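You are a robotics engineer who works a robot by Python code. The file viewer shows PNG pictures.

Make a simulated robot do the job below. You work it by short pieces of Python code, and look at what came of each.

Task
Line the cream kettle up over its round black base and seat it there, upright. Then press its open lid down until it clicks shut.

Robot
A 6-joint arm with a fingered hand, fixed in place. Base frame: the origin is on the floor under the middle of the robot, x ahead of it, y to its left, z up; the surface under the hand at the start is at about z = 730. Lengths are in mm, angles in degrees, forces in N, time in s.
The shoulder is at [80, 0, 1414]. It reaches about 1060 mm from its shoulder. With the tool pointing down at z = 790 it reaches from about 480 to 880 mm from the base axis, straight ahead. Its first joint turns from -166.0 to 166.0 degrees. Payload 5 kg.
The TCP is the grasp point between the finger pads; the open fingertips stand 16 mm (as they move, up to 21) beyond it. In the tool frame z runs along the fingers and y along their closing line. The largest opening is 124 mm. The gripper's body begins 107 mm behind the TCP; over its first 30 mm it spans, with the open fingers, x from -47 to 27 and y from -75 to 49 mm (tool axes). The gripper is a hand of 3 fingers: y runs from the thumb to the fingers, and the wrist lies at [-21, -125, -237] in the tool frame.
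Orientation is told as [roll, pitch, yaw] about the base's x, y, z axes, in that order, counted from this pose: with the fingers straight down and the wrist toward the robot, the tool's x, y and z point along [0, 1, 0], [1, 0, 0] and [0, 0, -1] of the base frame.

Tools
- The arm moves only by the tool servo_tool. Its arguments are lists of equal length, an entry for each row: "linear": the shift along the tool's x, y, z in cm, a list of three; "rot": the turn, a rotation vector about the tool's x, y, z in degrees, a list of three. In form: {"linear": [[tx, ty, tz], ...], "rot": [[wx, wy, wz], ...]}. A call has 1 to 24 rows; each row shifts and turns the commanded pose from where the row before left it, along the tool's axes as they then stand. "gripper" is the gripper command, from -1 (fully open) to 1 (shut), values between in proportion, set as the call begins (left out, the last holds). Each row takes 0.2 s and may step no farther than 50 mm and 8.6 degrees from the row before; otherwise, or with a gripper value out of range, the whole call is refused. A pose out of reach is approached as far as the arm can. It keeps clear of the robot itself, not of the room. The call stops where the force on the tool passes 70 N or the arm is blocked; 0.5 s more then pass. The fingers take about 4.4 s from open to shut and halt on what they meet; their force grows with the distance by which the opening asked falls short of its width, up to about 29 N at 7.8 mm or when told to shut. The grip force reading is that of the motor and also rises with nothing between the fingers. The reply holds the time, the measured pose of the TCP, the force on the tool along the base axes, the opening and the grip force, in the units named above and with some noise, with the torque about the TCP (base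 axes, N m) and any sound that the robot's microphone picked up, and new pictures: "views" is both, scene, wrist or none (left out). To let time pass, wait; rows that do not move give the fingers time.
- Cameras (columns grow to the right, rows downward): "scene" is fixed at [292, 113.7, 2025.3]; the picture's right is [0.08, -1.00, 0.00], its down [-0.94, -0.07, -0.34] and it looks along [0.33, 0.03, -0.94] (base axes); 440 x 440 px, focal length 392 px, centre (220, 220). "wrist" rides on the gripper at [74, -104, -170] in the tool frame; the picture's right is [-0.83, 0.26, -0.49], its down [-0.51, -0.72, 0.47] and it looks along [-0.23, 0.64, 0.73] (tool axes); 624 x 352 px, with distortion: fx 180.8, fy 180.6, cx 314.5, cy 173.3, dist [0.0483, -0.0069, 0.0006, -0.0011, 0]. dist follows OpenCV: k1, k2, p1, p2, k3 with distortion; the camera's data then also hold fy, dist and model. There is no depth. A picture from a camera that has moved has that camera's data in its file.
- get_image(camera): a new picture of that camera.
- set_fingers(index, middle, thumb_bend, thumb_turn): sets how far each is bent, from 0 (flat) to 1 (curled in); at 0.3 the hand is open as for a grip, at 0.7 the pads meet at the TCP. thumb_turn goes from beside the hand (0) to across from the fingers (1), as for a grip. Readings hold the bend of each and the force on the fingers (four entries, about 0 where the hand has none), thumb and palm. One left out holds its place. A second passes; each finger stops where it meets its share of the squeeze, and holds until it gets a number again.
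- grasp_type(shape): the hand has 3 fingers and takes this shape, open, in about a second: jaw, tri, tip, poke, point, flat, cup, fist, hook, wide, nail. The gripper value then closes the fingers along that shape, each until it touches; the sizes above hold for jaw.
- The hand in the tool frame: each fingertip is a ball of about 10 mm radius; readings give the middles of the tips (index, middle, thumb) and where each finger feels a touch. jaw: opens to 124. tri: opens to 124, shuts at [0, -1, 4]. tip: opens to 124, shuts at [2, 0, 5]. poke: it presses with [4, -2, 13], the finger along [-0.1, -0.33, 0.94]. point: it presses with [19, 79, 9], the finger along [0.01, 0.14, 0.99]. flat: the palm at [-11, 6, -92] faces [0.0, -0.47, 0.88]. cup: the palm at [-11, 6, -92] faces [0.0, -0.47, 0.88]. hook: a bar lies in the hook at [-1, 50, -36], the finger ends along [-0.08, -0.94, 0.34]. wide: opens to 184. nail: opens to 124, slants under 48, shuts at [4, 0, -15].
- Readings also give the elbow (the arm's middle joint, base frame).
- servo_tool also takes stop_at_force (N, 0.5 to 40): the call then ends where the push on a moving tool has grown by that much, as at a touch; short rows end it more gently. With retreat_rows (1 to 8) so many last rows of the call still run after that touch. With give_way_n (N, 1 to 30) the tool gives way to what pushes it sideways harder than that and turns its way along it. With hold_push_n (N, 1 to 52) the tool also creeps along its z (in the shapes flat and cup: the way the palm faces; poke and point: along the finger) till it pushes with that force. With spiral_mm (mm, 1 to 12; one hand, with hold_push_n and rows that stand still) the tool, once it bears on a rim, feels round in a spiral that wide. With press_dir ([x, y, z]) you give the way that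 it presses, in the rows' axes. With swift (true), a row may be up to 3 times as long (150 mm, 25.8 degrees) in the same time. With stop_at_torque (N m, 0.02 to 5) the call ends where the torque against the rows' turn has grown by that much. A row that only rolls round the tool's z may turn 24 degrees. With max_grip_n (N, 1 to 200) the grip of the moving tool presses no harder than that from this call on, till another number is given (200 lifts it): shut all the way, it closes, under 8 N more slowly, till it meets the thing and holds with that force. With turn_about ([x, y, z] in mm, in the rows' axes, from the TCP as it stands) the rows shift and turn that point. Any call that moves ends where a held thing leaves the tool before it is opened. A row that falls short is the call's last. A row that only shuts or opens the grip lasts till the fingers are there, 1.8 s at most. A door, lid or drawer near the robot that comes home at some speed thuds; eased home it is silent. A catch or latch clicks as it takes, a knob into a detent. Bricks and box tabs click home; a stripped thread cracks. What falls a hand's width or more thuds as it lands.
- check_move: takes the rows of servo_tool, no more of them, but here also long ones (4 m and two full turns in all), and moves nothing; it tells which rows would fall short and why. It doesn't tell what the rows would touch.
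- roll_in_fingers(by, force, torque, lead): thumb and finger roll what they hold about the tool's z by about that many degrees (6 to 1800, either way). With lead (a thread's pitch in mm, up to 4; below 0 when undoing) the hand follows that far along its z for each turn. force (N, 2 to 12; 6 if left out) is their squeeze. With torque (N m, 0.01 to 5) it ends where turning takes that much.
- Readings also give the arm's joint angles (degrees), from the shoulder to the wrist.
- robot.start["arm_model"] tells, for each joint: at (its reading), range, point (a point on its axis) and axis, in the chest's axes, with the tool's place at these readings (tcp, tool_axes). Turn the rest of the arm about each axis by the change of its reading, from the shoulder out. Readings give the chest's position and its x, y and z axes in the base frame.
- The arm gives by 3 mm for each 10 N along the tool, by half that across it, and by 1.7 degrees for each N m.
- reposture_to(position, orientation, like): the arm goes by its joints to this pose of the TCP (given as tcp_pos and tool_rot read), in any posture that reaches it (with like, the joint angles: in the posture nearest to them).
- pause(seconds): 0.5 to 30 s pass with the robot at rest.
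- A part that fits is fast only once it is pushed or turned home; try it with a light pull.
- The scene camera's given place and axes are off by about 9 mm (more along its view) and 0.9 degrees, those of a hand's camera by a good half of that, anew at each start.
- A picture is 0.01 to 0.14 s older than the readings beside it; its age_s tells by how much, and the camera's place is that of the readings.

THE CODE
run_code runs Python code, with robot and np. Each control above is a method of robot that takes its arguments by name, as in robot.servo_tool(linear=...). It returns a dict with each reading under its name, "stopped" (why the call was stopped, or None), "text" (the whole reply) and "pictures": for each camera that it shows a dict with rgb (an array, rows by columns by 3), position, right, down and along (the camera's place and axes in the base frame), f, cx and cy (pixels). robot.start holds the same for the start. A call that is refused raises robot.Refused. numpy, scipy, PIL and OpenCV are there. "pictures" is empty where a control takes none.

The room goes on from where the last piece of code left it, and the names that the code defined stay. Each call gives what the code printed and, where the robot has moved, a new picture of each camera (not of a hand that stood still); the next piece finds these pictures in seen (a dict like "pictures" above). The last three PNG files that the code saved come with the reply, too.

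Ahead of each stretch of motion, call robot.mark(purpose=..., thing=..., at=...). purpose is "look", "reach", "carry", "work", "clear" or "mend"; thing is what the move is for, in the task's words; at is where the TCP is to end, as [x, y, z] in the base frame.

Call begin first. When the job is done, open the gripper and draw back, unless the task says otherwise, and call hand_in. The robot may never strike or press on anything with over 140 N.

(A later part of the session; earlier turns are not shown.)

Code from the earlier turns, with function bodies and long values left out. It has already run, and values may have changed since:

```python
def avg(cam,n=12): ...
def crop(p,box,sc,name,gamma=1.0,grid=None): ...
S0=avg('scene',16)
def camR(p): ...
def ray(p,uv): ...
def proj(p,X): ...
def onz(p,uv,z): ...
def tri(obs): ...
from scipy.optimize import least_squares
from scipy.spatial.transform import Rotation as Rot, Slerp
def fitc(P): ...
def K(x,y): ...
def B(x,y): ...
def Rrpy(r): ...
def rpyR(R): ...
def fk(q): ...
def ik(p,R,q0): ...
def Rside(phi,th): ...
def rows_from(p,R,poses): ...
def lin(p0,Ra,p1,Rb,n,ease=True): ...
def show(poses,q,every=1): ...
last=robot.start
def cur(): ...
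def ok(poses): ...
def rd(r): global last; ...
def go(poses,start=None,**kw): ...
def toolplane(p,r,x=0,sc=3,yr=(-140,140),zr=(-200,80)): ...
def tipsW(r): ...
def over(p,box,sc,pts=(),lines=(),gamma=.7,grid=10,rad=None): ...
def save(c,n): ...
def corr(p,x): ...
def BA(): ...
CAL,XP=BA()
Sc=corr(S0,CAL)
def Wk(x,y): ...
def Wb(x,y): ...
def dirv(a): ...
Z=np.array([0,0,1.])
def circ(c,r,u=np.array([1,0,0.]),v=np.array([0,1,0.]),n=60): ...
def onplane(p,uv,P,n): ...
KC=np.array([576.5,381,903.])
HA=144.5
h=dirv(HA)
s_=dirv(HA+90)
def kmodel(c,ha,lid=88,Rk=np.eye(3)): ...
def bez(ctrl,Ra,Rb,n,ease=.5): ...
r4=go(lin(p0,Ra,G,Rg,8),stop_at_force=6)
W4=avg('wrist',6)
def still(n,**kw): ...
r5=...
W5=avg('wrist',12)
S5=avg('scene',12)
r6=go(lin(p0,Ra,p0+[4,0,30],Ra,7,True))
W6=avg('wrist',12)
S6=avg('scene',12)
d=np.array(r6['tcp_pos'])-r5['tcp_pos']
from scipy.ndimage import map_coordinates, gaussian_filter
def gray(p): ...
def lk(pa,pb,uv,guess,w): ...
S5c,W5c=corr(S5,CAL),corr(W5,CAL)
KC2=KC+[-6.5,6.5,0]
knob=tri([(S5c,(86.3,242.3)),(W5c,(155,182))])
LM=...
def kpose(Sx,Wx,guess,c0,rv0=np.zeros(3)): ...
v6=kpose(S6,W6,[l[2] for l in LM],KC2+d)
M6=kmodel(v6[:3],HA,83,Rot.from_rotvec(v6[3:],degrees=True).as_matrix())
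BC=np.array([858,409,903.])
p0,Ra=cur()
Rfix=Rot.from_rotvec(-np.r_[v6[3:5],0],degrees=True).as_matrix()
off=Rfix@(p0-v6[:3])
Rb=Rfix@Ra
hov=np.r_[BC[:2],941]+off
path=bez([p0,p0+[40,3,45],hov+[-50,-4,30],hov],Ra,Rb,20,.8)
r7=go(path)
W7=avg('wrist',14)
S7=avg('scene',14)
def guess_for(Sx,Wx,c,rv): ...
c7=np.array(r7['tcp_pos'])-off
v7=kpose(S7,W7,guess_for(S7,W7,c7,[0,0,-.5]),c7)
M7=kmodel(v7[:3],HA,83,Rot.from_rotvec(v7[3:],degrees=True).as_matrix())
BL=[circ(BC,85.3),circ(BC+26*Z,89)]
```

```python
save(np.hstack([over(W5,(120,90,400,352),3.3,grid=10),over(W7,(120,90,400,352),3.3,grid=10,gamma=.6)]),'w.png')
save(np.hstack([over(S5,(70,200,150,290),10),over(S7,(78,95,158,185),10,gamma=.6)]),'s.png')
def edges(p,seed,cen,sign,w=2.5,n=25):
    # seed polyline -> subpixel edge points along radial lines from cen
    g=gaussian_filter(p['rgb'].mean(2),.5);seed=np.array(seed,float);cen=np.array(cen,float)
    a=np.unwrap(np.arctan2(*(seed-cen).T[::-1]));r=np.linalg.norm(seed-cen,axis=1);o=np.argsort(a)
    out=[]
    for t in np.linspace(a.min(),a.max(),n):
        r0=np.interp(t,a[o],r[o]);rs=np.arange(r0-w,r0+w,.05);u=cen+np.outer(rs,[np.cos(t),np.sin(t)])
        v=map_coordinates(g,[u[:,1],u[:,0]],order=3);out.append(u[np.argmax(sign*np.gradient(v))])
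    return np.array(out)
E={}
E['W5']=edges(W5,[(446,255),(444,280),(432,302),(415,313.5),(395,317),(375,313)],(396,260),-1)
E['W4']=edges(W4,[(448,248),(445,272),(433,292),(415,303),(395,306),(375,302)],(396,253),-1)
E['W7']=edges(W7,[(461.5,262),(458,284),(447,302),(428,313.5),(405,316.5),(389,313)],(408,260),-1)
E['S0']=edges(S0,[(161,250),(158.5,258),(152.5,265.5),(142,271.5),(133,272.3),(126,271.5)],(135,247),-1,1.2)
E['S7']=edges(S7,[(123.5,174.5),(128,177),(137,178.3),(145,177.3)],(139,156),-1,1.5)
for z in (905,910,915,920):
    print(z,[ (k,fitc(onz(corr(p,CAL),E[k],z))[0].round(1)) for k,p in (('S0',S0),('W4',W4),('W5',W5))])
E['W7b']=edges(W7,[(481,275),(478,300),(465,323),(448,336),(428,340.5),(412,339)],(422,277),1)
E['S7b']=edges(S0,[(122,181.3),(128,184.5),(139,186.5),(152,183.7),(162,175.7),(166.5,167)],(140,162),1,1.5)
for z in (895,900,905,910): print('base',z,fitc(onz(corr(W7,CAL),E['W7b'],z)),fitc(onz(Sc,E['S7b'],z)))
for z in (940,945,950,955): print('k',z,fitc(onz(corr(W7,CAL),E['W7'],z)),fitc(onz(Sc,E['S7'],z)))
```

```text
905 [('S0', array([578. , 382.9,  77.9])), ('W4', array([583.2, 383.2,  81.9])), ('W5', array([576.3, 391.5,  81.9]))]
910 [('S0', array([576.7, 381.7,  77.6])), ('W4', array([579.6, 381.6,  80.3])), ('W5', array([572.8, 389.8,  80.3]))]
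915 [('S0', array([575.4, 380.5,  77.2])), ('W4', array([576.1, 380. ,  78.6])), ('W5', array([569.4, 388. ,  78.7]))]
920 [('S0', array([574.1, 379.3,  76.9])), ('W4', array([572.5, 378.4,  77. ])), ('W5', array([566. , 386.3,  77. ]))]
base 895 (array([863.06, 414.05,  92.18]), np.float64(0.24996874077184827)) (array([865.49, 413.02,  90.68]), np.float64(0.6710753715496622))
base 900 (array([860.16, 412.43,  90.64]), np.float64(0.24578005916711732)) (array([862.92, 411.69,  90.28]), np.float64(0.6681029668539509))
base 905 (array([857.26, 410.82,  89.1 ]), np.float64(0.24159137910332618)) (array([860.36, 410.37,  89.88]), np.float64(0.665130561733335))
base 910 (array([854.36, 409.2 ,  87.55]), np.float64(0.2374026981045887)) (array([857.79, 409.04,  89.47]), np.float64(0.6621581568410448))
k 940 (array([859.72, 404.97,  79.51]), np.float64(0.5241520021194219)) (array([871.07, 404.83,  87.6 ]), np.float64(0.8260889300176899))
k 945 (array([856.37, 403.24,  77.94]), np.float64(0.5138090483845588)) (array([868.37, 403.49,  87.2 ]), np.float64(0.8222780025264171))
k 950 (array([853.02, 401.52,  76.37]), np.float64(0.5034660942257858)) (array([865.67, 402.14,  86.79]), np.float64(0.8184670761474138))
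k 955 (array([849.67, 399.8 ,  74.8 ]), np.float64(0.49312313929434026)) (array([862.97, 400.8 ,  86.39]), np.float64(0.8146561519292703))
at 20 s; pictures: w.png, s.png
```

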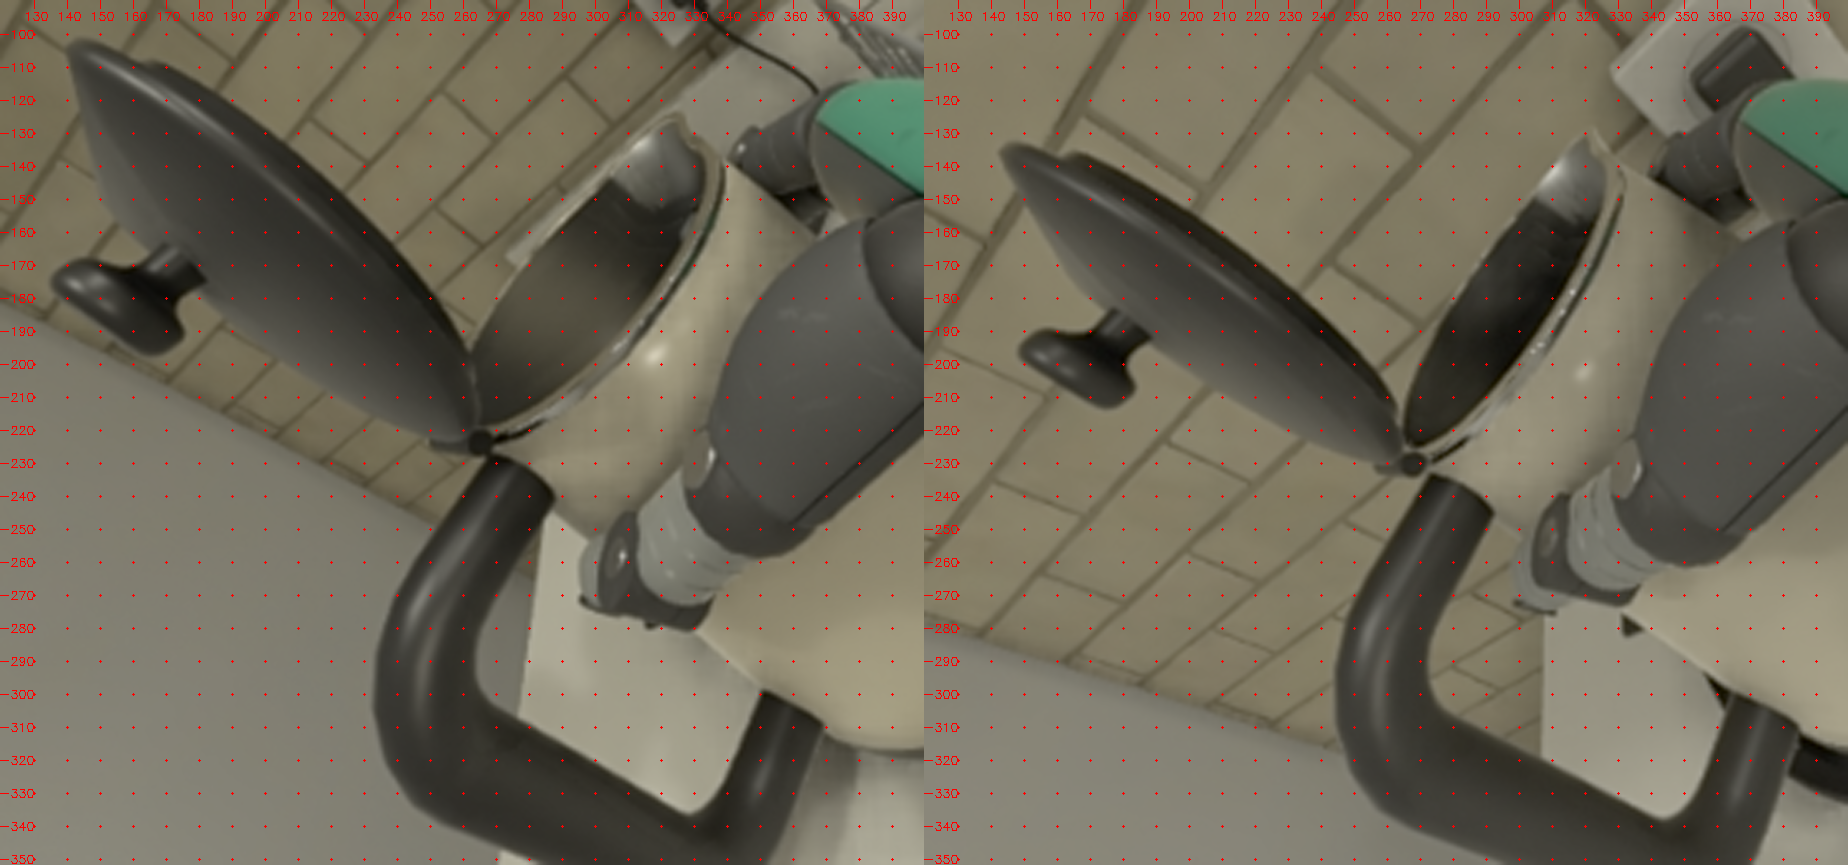

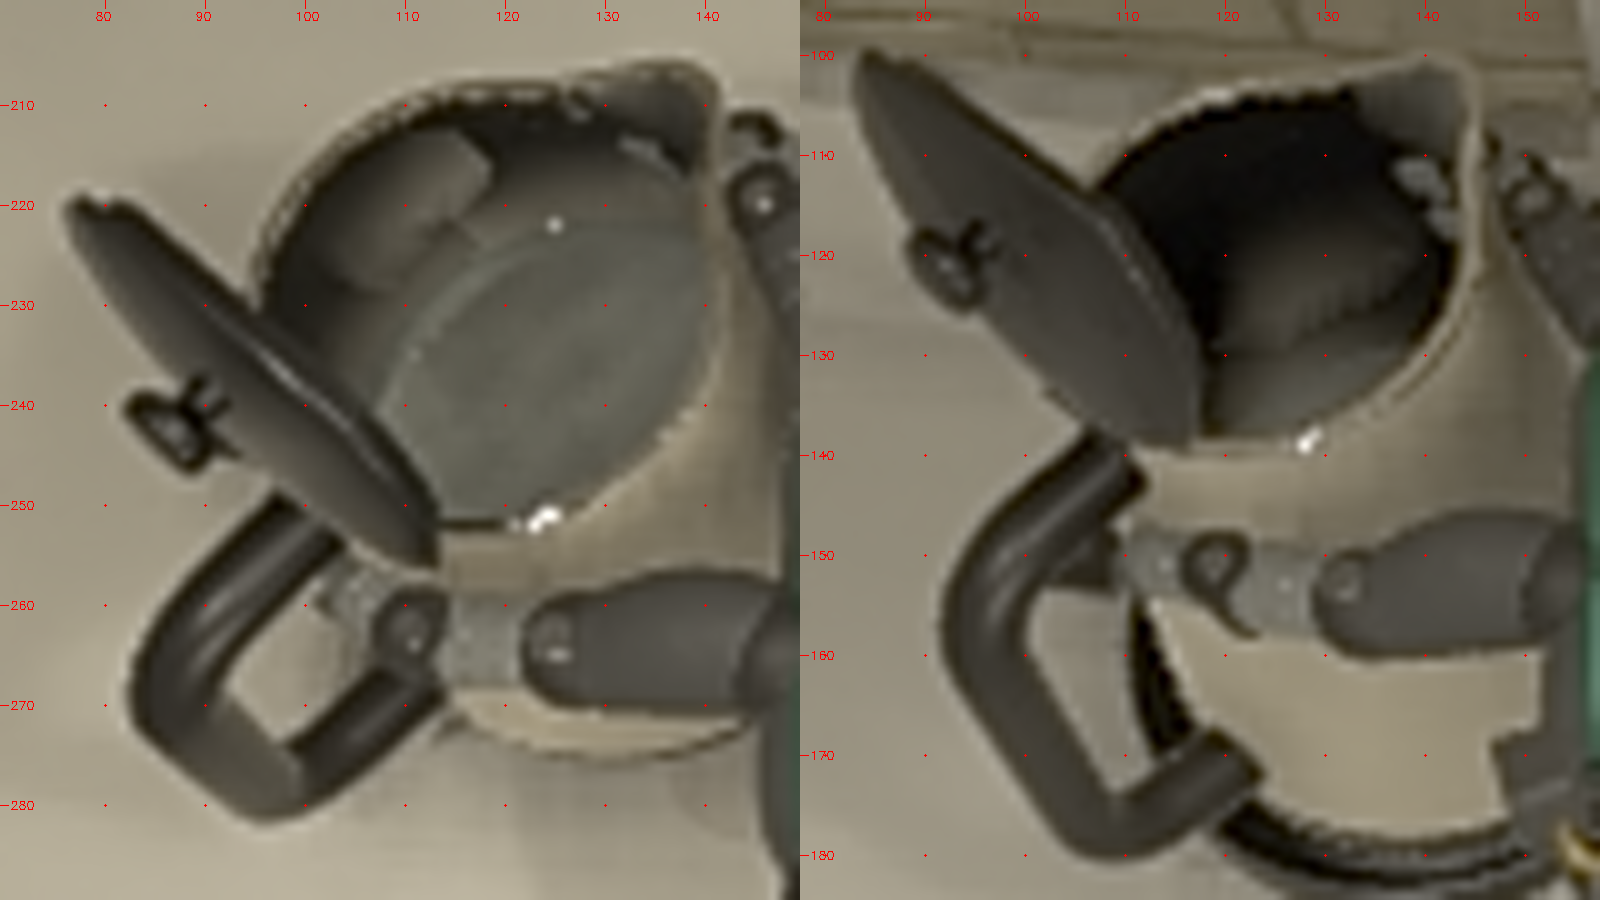

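```python
KC2=np.array([569.4,388,903.])
L2=[('W',(155,182.5),knob[0]),('W',(265,223.7),KC2+62*h+10*s_+192*Z),('W',(268,227.3),KC2+61*h+5*s_+183*Z),('W',(287.5,240),KC2+64*h+8*s_+163*Z),('W',(350.3,298.3),KC2+74*h-8*s_+56*Z),('W',(369,309),KC2+75*h+10*s_+42*Z),('W',(328,336.3),KC2+110*h-6*s_+57*Z),('W',(325,123.5),KC2-80*h+192*Z),
('S',(86,242.7),knob[0]),('S',(114,269.3),KC2+75*h+11*s_+43*Z),('S',(104,253),KC2+63*h+11*s_+167*Z),('S',(140.3,206.5),KC2-80*h+192*Z)]
LX=[]
for c,uv,X in L2:
    pa=S5c if c=='S' else W5c;rr=ray(pa,uv)[0];LX.append(pa['position']+rr*np.dot(X-pa['position'],rr)-KC2)
def circres(p,Ep,c,R,r):
    X=(onplane(p,Ep,c,R[:,2])-c);return np.linalg.norm(X,axis=1)-r
def kpose2(Sx,Wx,uvs,ES,EW,c0,use='SW'):
    P={'S':corr(Sx,CAL),'W':corr(Wx,CAL)}
    def f(v):
        R=Rot.from_rotvec(v[3:],degrees=True).as_matrix();res=[]
        for (c,_,_),X,u in zip(L2,LX,uvs):
            if u is not None and c in use: res.append((proj(P[c],v[:3]+R@X)[0]-u)/(.6 if c=='S' else 1))
        if 'S' in use and ES is not None: res.append(circres(P['S'],ES,v[:3]+12*R[:,2],R,77.5)/4)
        if 'W' in use and EW is not None: res.append(circres(P['W'],EW,v[:3]+12*R[:,2],R,78.7)/1.5)
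        return np.concatenate(res)
    r=least_squares(f,np.r_[c0,0,0,0],loss='soft_l1');print(use,'pose',r.x,'max res',np.abs(r.fun).max().round(1));return r.x
u7=[(165.8,200.5),(267.7,230.2),(273,233),(292.3,244.5),(363.5,299.5),(385,309.7),(343.5,337.7),(323,129),(91.7,121.5),(124,171.8),(112.3,142.8),(144,101.3)]
for use in ('S','W','SW'): v7=kpose2(S7,W7,u7,E['S7'],E['W7'],c7,use)
M7=kmodel(v7[:3],HA,83,Rot.from_rotvec(v7[3:],degrees=True).as_matrix())
# base: outer top edge and bottom edge as one cylinder
E['S0t']=edges(S0,[(113,172),(110.3,160),(116.7,143),(128,135.3),(140,133),(157,137.7),(165.6,149)],(139,158),1,1.5)
E['W7t']=edges(W7,[(471.5,270),(467,293),(455,313),(437,328),(415,333),(395,330)],(412,270),1,2)
for z in (920,925,930,935): print(z,fitc(onz(Sc,E['S0t'],z)),fitc(onz(corr(W7,CAL),E['W7t'],z)))
BC=np.array([859.5,410.8,903.]);BL=[circ(BC,89.7),circ(BC+25*Z,89.7)]
save(over(corr(W7,CAL),(120,90,500,352),3.5,lines=M7+BL,grid=20),'w.png')
save(over(corr(S7,CAL),(70,90,190,200),8,lines=M7+BL),'s.png')
```

```text
S pose [858.57 398.08 927.39  -5.79   2.56   0.33] max res 1.5
W pose [854.24 398.7  938.24  -4.49   1.23   0.24] max res 1.4
SW pose [854.09 398.15 938.39  -4.79   1.46   0.32] max res 2.3
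920 (array([864.07, 412.1 ,  89.66]), np.float64(2.827325165887487)) (array([864.99, 414.72,  93.3 ]), np.float64(1.0612091383851947))
925 (array([861.45, 410.75,  89.25]), np.float64(2.8145184237208127)) (array([861.79, 412.94,  91.59]), np.float64(1.041800516929328))
930 (array([858.83, 409.4 ,  88.84]), np.float64(2.801711681414261)) (array([858.59, 411.17,  89.88]), np.float64(1.0223918950150477))
935 (array([856.22, 408.05,  88.44]), np.float64(2.788904939636751)) (array([855.39, 409.39,  88.18]), np.float64(1.0029832744609877))
at 20 s; pictures: w.png, s.png
```

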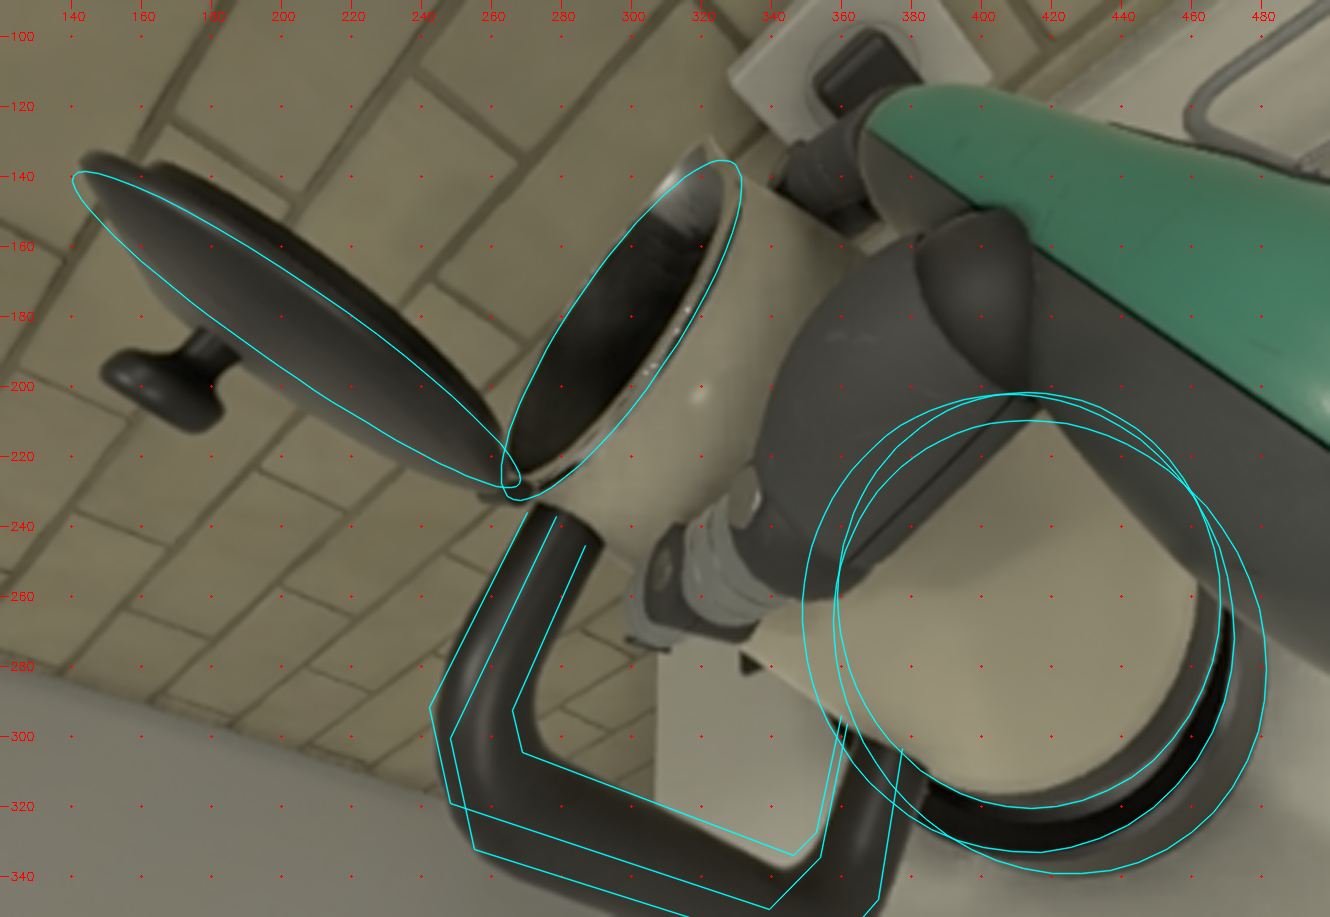

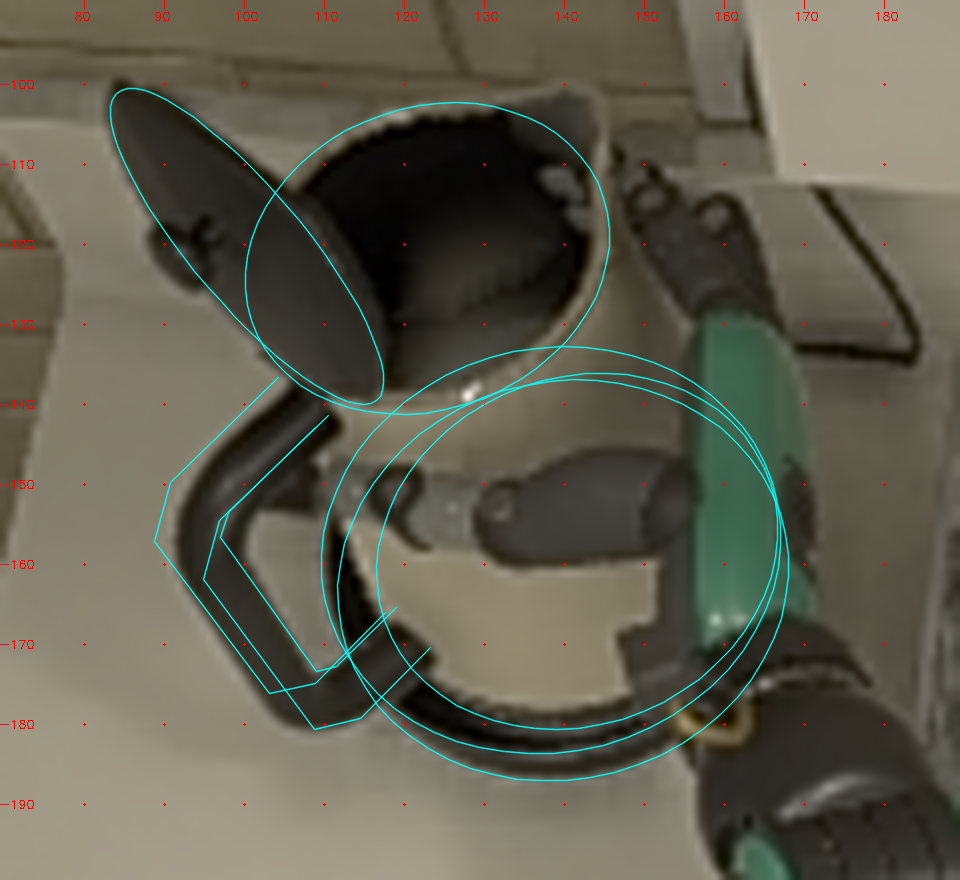

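```python
BC=np.array([858.7,411,903.]);BL=[circ(BC,89.5),circ(BC+26*Z,89.5)]
p0,Ra=cur()
dxy=np.r_[BC[:2]-v7[:2],0]*0.95;print(dxy)
P=[p0+dxy*.25,p0+dxy*.6,p0+dxy*.88-.5*Z,p0+dxy-2*Z]+[p0+dxy-z*Z for z in np.arange(3.5,13.1,1.2)]
robot.mark(purpose='carry',thing='cream kettle',at=[851,415,1064])
r8=go([(p,Ra) for p in P],stop_at_force=4);print(r8['text'])
W8=avg('wrist',14);S8=avg('scene',14)
def track(Sa,Wa,ua,Sb,Wb,dS=(0,0),dW=(0,0)):
    out=[]
    for (c,_,_),u,w in zip(L2,ua,[16,5,5,5,4,4,7,4,4,3,3,3]):
        out.append(lk(Sa,Sb,u,np.array(u)+dS,w) if c=='S' else lk(Wa,Wb,u,np.array(u)+dW,w))
    return out
dS=proj(Sc,r8['tcp_pos'])[0]-proj(Sc,r7['tcp_pos'])[0]
u8=track(S7,W7,u7,S8,W8,dS);print((np.array(u8)-u7).round(1).tolist())
E['W8']=edges(W8,E['W7'],(408,260),-1,4)
for use in ('W','SW'): v8=kpose2(S8,W8,u8,None,E['W8'],c7,use)
M8=kmodel(v8[:3],HA,83,Rot.from_rotvec(v8[3:],degrees=True).as_matrix())
save(np.hstack([over(corr(W8,CAL),(320,190,500,352),5,lines=l,gamma=.55) for l in ([],M8[:1]+BL)]),'w.png')
save(np.hstack([over(corr(S8,CAL),(70,90,190,200),7,lines=l) for l in ([],M8[:2]+BL)]),'s.png')
```

```text
[ 4.38 12.21  0.  ]
t 23.0 stop None pos [855.7, 427.0, 1073.5] rot [78.3, 0.8, -23.0] F [-0.8, 0.6, -14.9] T [-0.03, -0.1, 0.03] open 121.4 grip 28.9
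t: 23.0
tcp_pos: [855.7, 427.0, 1073.5]
tool_rot: [78.3, 0.8, -23.0]
contact_force: [-0.8, 0.6, -14.9]
ft_torque: [-0.03, -0.1, 0.03]
opening: 121.4
finger_force: 28.9
shape: wide
bend: [0.3, 0.27, 0.41, 0.98]
finger forces: [19.4, 6.6, 0.1, 0.1, 26.7, 0.0]
fingertips: [[5.6, 75.4, 0.3], [-15.7, 78.3, 0.9], [-3.1, -64.0, 3.1]]
touch: [[7.3, 66.9, -15.5], [-17.9, 72.1, 0.0], [-1.6, -55.3, -9.6]]
joint angles: [-24.4, 31.9, 0.0, 67.2, 15.3, -19.6, 68.2]
elbow: [307.7, 104.7, 1083.8]
joints allow a turn about the tool's z of: [120.0, 0.0]
chest position: [1.4, 1.4, 1413.2]
chest axes: [[1.0, 0.0, -0.0007], [0.0, 1.0, -0.0003], [0.0007, 0.0003, 1.0]]
[[1.4, 0.7], [0.1, 0.2], [0.3, 0.3], [0.2, 0.3], [-4.7, -3.3], [1.9, 1.2], [1.5, 1.3], [-0.7, 1.5], [-3.8, -0.0], [-3.1, 0.1], [-3.5, 0.1], [-3.5, 1.1]]
W pose [858.19 409.43 926.06  -5.26   1.96   0.22] max res 6.3
SW pose [858.01 409.   926.1   -5.49   2.15   0.12] max res 6.3
at 23 s; pictures: scene, wrist, w.png, s.png
```

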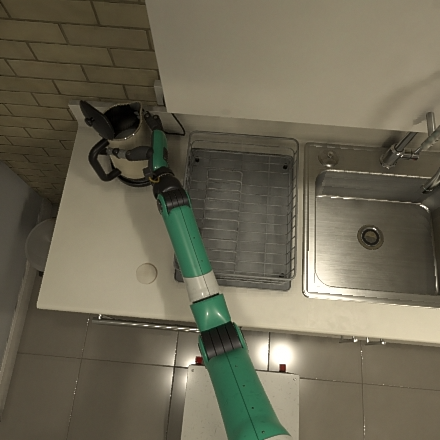

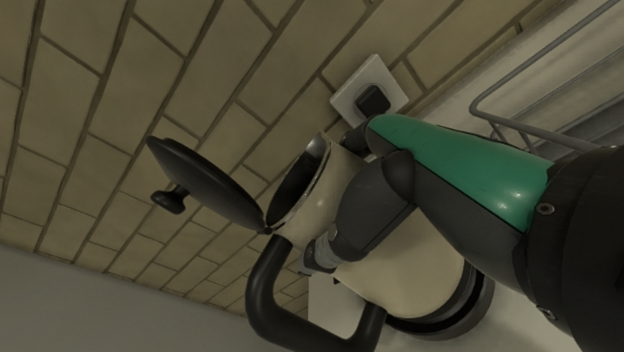

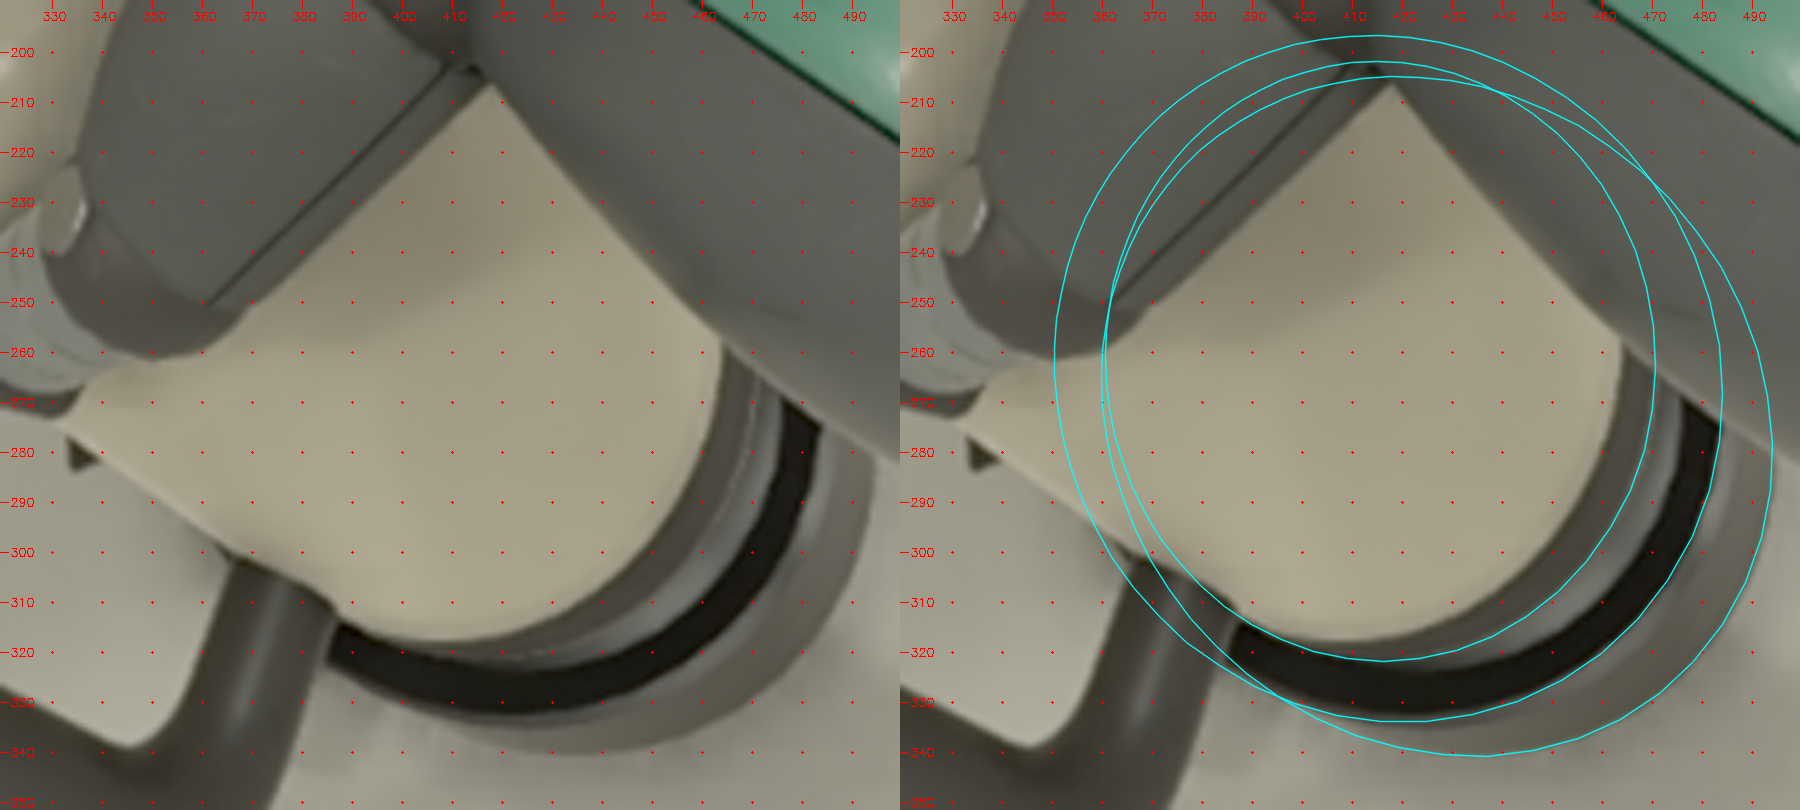

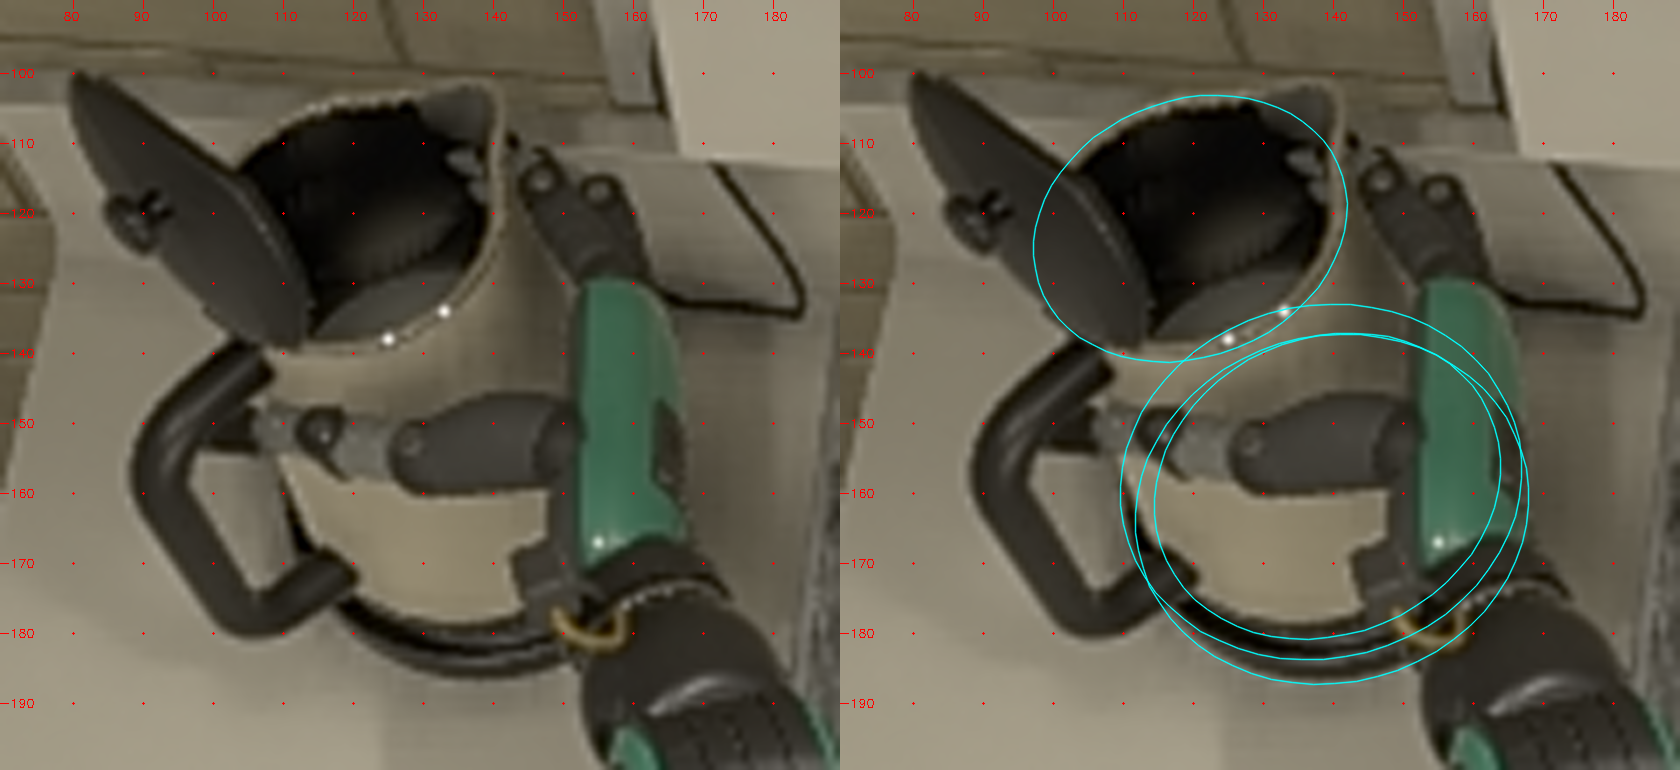

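```python
p0,Ra=cur()
robot.mark(purpose='carry',thing='cream kettle',at=[851,414,1060])
r9=go([(p0-z*Z,Ra) for z in np.arange(1,10.1,1)],stop_at_force=3)
W9=avg('wrist',10);S9=avg('scene',10)
u8[4]=np.array([365.5,300.7])
dS=proj(Sc,r9['tcp_pos'])[0]-proj(Sc,r8['tcp_pos'])[0]
u9=track(S8,W8,u8,S9,W9,dS);print((np.array(u9)-u8).round(1).tolist())
E['W9']=edges(W9,E['W8'],(408,260),-1,5)
v9=kpose2(S9,W9,u9,None,E['W9'],v8[:3])
if r9['stopped'] and np.linalg.norm(v9[:2]-BC[:2])<3.5:
    p0,Ra=cur()
    Rk=Rot.from_rotvec(np.r_[v9[3:5],0],degrees=True).as_matrix();tilt=np.radians(np.linalg.norm(v9[3:5]))
    cF=np.r_[v9[:2]*.5+BC[:2]*.5,v9[2]-78*np.sin(tilt)]
    pF=cF+Rk.T@(p0-v9[:3]);print('final',cF,pF)
    Rb=Rot.from_rotvec(-.6*np.r_[v9[3:5],0],degrees=True).as_matrix()@Ra
    path=lin(p0,Ra,pF-1.5*Z,Rb,7,False)+[(pF-z*Z,Rb) for z in np.arange(2.7,11,1.2)]
    r10=go(path,stop_at_force=float(np.clip(-r9['contact_force'][2]+1,8,15)));print(r10['text'])
W10=avg('wrist',14);S10=avg('scene',14)
save(over(corr(W10,CAL),(120,80,510,352),3.5,lines=BL,gamma=.55),'w.png')
save(np.hstack([over(corr(S10,CAL),(70,90,190,200),7,lines=l) for l in ([],kmodel(np.r_[BC[:2],918],HA)[:2]+BL)]),'s.png')
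```

```text
t 24.6 stop stopped in row 5: the force on the tool changed by as much as was asked; the commanded pose now lies on the row's line, as far along as the tool got pos [852.6, 426.3, 1069.6] rot [78.4, 0.8, -23.1] F [0.1, 0.1, -12.9] T [0.08, -0.2, -0.01] open 121.6 grip 28.9
[[-0.7, -3.0], [-0.8, -1.2], [-0.9, -1.1], [-1.0, -0.9], [-2.3, 0.4], [-2.5, 0.7], [-2.8, 0.1], [-0.3, -1.7], [0.7, 0.8], [-0.7, 0.7], [0.2, 0.7], [0.1, 0.4]]
SW pose [855.93 412.79 924.67  -4.39   2.28   0.45] max res 2.2
final [857.32 411.89 917.95] [ 848.2   414.28 1063.23]
t 27.1 stop stopped in row 6: the arm was blocked (forearm on something outside); the commanded pose is now the measured one pos [849.3, 422.3, 1080.7] rot [80.2, 0.4, -22.9] F [0.1, 0.2, -14.9] T [0.08, -0.11, 0.0] open 122.1 grip 28.6
t: 27.1
tcp_pos: [849.3, 422.3, 1080.7]
tool_rot: [80.2, 0.4, -22.9]
contact_force: [0.1, 0.2, -14.9]
ft_torque: [0.08, -0.11, 0.0]
opening: 122.1
finger_force: 28.6
shape: wide
bend: [0.3, 0.27, 0.42, 0.98]
finger forces: [19.8, 6.7, 0.0, 0.0, 26.8, 0.0]
fingertips: [[7.0, 74.3, -0.1], [-18.8, 78.0, -0.5], [-2.3, -64.0, 3.4]]
touch: [[8.3, 66.4, -15.7], [-18.3, 71.2, 0.7], [-1.7, -56.0, -9.3]]
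joint angles: [-24.0, 30.7, 0.0, 69.1, 17.9, -18.8, 66.6]
elbow: [301.7, 100.1, 1076.5]
joints allow a turn about the tool's z of: [120.0, 0.0]
the forearm leant on something, up to 82 N
chest position: [1.4, 1.4, 1413.2]
chest axes: [[1.0, 0.0, -0.0006], [0.0, 1.0, -0.0003], [0.0006, 0.0003, 1.0]]
hardest press of base, trunk or arm so far: 82 N
stops so far: 1
stopped in row 6: the arm was blocked (forearm on something outside); the commanded pose is now the measured one
at 27 s; hardest press of base, trunk or arm so far: 82 N; pictures: scene, wrist, w.png, s.png
```

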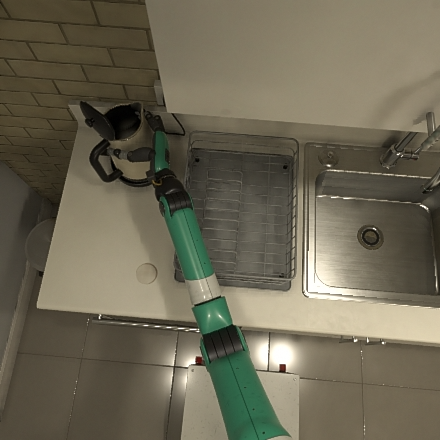

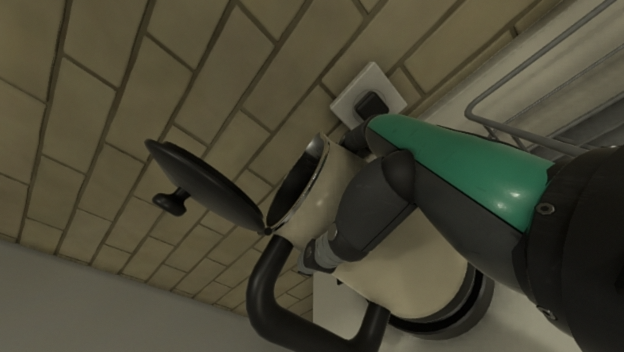

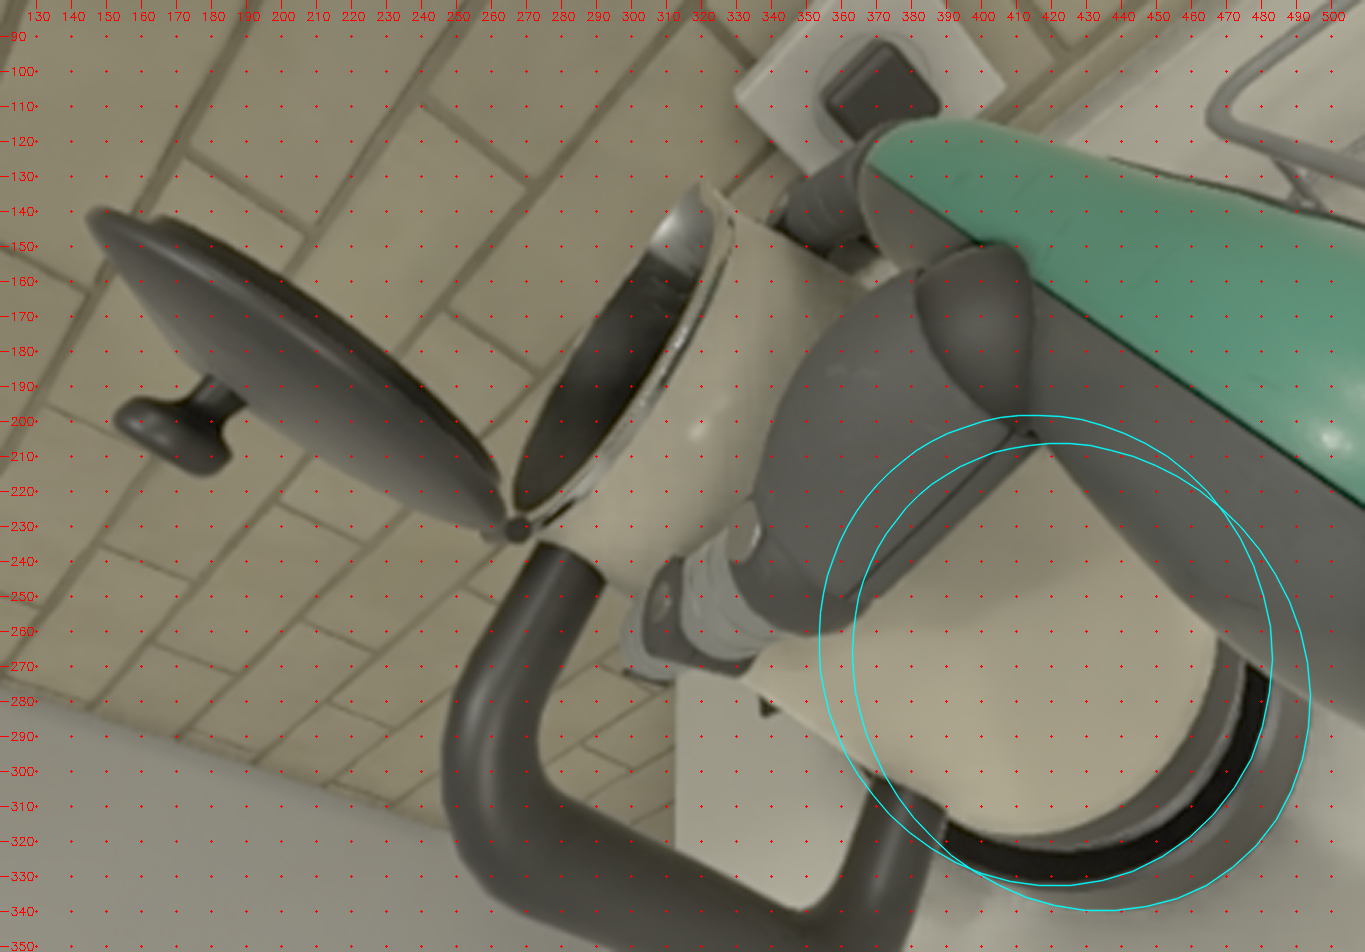

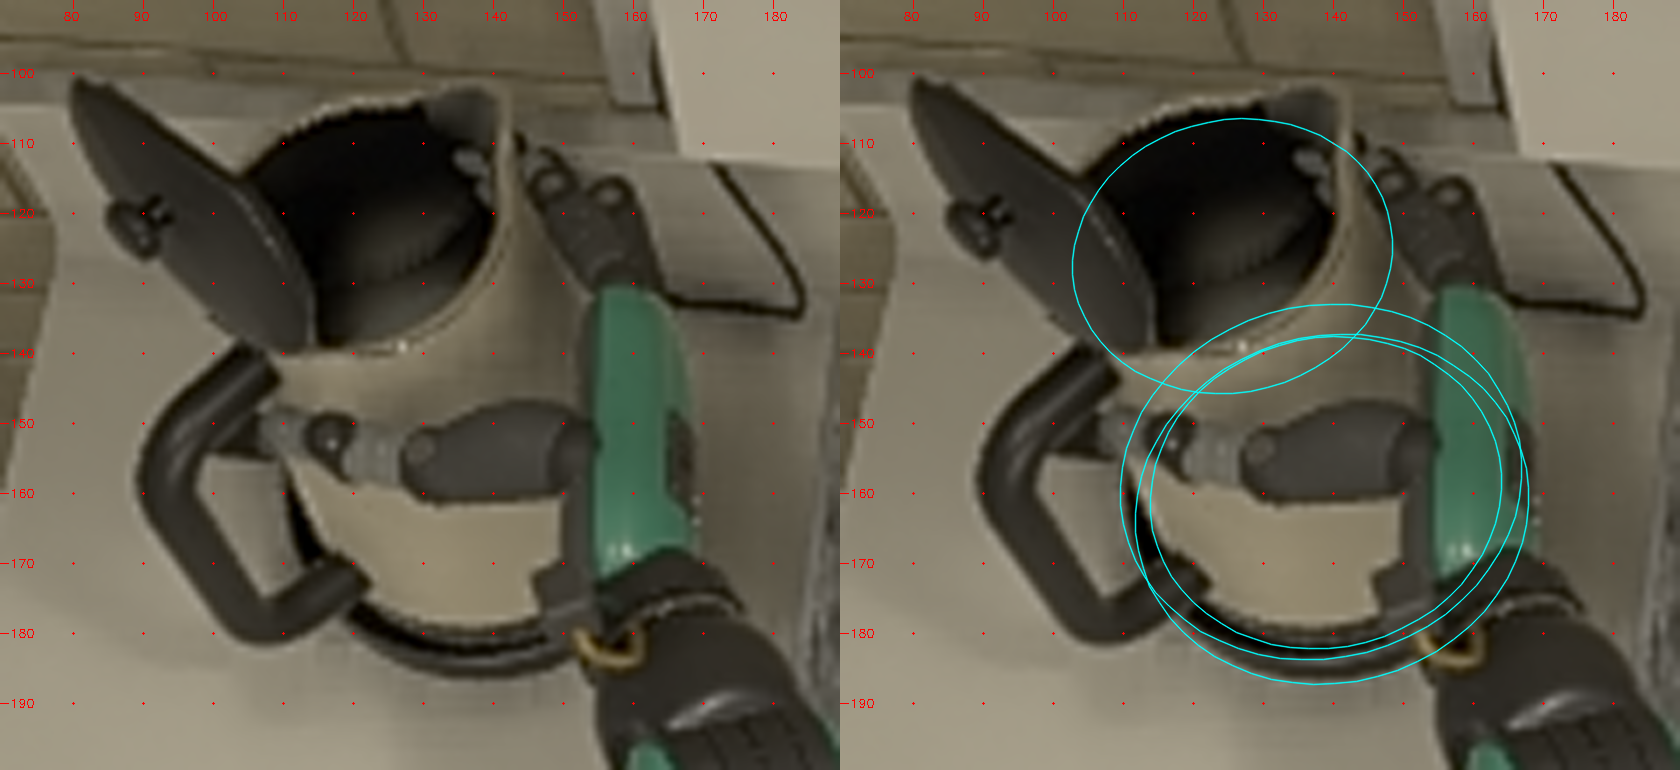

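```python
def rail_clear(q):
    pts=fk(q)[2];a,b=pts[4],pts[5];d=(b-a)/np.linalg.norm(b-a)
    F=a+np.outer(np.linspace(-100,np.linalg.norm(b-a),80),d)
    rail=np.r_[np.c_[np.full(80,497),np.linspace(-60,240,80),np.full(80,1022)],np.c_[np.linspace(505,915,100),np.full(100,249),np.full(100,1022)]]
    D=np.linalg.norm(F[:,None]-rail[None],axis=2);i,j=np.unravel_index(D.argmin(),D.shape);return round(D.min(),1),rail[j].round().tolist()
def rc(p,R): return rail_clear(ik(np.array(p),R,last['joint angles'])[0])
for n,r in (('r4',r4),('r7',r7),('r8',r8),('r9',r9),('now',r10)): print(n,rc(r['tcp_pos'],Rrpy(r['tool_rot'])))
for i,(p,R) in enumerate(path[:7]): print('row',i+1,p,rc(p,R))
for phi in (67,60,55):
    print(phi,[(th,rc([848,415,1061],Rside(phi,th))[0]) for th in (12,15,18,20)])
for uv in [(197.3,160.5),(284.5,166.7),(281,275),(292,142),(288,287),(240,183),(138,185)]: print(uv,(lk(S0,S10,uv,uv,5)-uv).round(2),(lk(S8,S10,uv,uv,5)-uv).round(2))
u10=track(S9,W9,u9,S10,W10,(0,0),(2,1));print(np.array(u10).round(1).tolist())
E['W10']=edges(W10,[(468,265),(464,287),(452,305),(432,316.5),(412,318.3),(395,315)],(412,260),-1,3)
v10=kpose2(S10,W10,u10,None,E['W10'],v8[:3])
save(np.hstack([over(S0,(160,120,320,320),4),over(S10,(160,120,320,320),4)]),'s.png')
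```

```text
r4 (np.float64(153.9), [497.0, 229.0, 1022.0])
r7 (np.float64(56.3), [497.0, 175.0, 1022.0])
r8 (np.float64(53.4), [497.0, 187.0, 1022.0])
r9 (np.float64(50.5), [497.0, 187.0, 1022.0])
now (np.float64(50.9), [497.0, 183.0, 1022.0])
row 1 [ 851.97  424.58 1068.48] (np.float64(48.6), [497.0, 183.0, 1022.0])
row 2 [ 851.34  422.87 1067.35] (np.float64(46.7), [497.0, 183.0, 1022.0])
row 3 [ 850.71  421.15 1066.23] (np.float64(44.7), [497.0, 183.0, 1022.0])
row 4 [ 850.09  419.43 1065.1 ] (np.float64(42.8), [497.0, 183.0, 1022.0])
row 5 [ 849.46  417.71 1063.98] (np.float64(40.9), [497.0, 183.0, 1022.0])
row 6 [ 848.83  416.   1062.86] (np.float64(38.9), [497.0, 179.0, 1022.0])
row 7 [ 848.2   414.28 1061.73] (np.float64(37.0), [497.0, 179.0, 1022.0])
67 [(12, np.float64(43.9)), (15, np.float64(50.9)), (18, np.float64(57.8)), (20, np.float64(62.3))]
60 [(12, np.float64(44.7)), (15, np.float64(52.2)), (18, np.float64(59.5)), (20, np.float64(64.2))]
55 [(12, np.float64(46.1)), (15, np.float64(53.8)), (18, np.float64(61.4)), (20, np.float64(66.3))]
(197.3, 160.5) [-0.05 -0.03] [ 0.04 -0.04]
(284.5, 166.7) [ 0.06 -0.04] [ 0.03 -0.03]
(281, 275) [ 0.09 -0.05] [ 0.11 -0.03]
(292, 142) [-0.08 -0.04] [ 0.06 -0.01]
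(288, 287) [ 0.14 -0.02] [ 0.14 -0.05]
(240, 183) [-0.08 -0.16] [ 0.1  -0.04]
(138, 185) [0.29 0.03] [0.33 0.05]
[[168.4, 203.7], [267.8, 231.1], [273.5, 233.7], [292.8, 245.2], [368.5, 301.0], [390.2, 311.4], [347.8, 339.7], [320.2, 127.7], [88.2, 122.4], [122.6, 172.7], [109.8, 143.7], [141.0, 102.5]]
SW pose [853.49 402.72 933.64  -6.01   1.8    0.4 ] max res 2.0
at 27 s; hardest press of base, trunk or arm so far: 82 N; pictures: s.png
```

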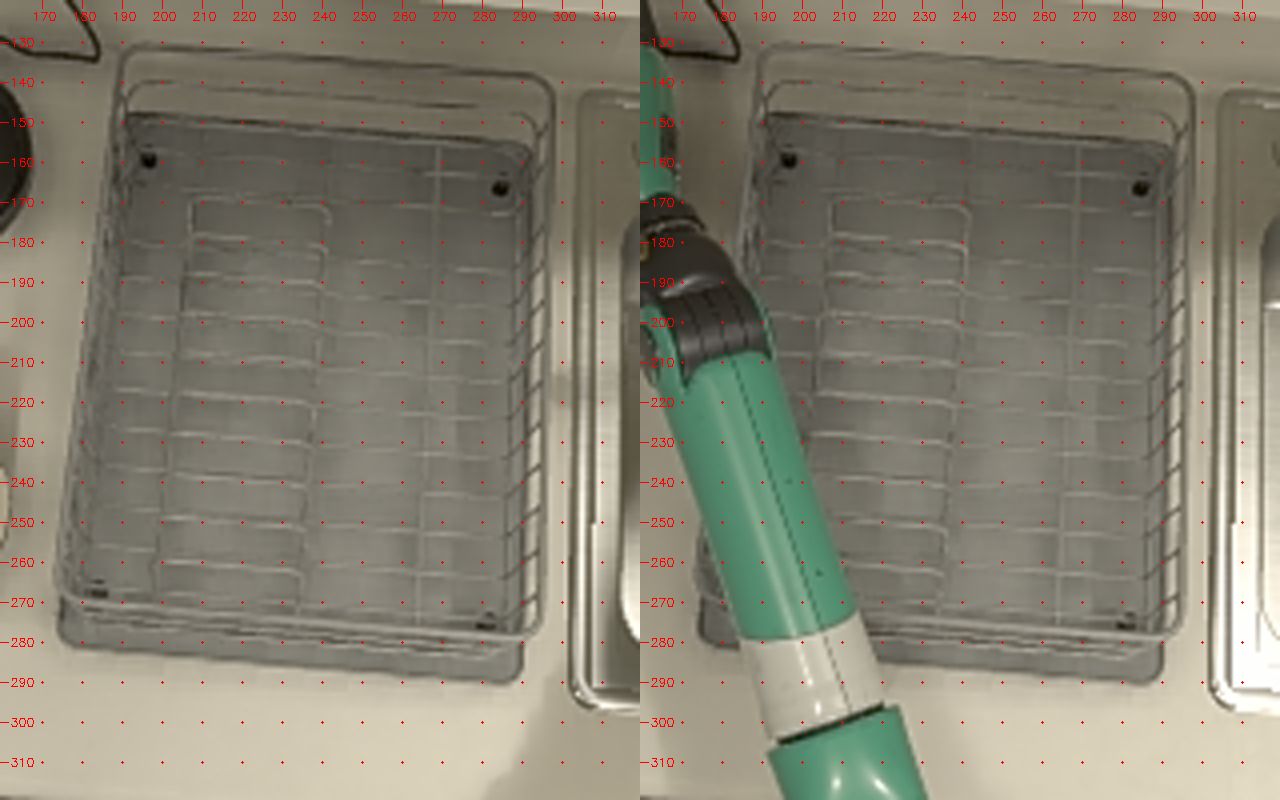

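```python
def safe(path,lim=50.3):
    c=[rc(p,R)[0] for p,R in path];print('rail clearance',min(c),c[-1]);assert min(c)>=lim
p0,Ra=cur()
Rb=Rside(67,16.5)
path=lin(p0,Ra,[854.8,431,1079],Rb,8);safe(path)
robot.mark(purpose='mend',thing='cream kettle',at=[855,431,1079])
r11=go(path)
W11=avg('wrist',12);S11=avg('scene',12)
save(over(W11,(120,80,510,352),3.5,gamma=.55),'w.png')
save(over(corr(S11,CAL),(70,90,190,200),8),'s.png')
def predict(Sx,Wx,v):
    P={'S':corr(Sx,CAL),'W':corr(Wx,CAL)};R=Rot.from_rotvec(v[3:],degrees=True).as_matrix()
    return [proj(P[c],v[:3]+R@X)[0] for (c,_,_),X in zip(L2,LX)]
def measure(Sx,Wx,v,ref):
    Sa,Wa,ua,va=ref;pa=predict(Sa,Wa,va)
    for it in range(3):
        pb=predict(Sx,Wx,v);u=[]
        for (c,_,_),a,x,y,w in zip(L2,ua,pa,pb,[16,5,5,5,4,4,7,4,4,3,3,3]):
            g=np.array(a)+y-x;t=lk(Sa,Sx,a,g,w) if c=='S' else lk(Wa,Wx,a,g,w)
            u.append(t if np.linalg.norm(t-g)<(8,4,2.5)[it] else None)
        R=Rot.from_rotvec(v[3:],degrees=True).as_matrix()
        seed=proj(corr(Wx,CAL),[v[:3]+R@(78.7*dirv(a)+12*Z) for a in np.linspace(160,250,8)])
        Ew=edges(Wx,seed,proj(corr(Wx,CAL),v[:3]+12*Z)[0],-1,(7,4,3)[it])
        v=kpose2(Sx,Wx,u,None,Ew,v[:3])
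    print('lost',[i for i,x in enumerate(u) if x is None]);return v
g=v10.copy();g[:3]+=np.array(r11['tcp_pos'])-r10['tcp_pos']
v11=measure(S11,W11,g,(S9,W9,u9,v9))
```

```text
rail clearance 52.2 66.4
t 29.1 stop None pos [854.4, 428.3, 1077.6] rot [73.5, 0.0, -22.9] F [-0.3, -0.4, -15.1] T [0.05, -0.19, 0.01] open 122.1 grip 28.8
SW pose [854.8  401.13 932.19  -9.94   3.44   2.33] max res 11.4
SW pose [853.33 397.57 933.27 -11.61   4.37   1.63] max res 4.0
SW pose [853.26 395.78 934.09 -12.01   4.26   0.72] max res 2.5
lost [4, 7]
at 29 s; hardest press of base, trunk or arm so far: 82 N; pictures: scene, wrist, w.png, s.png
```

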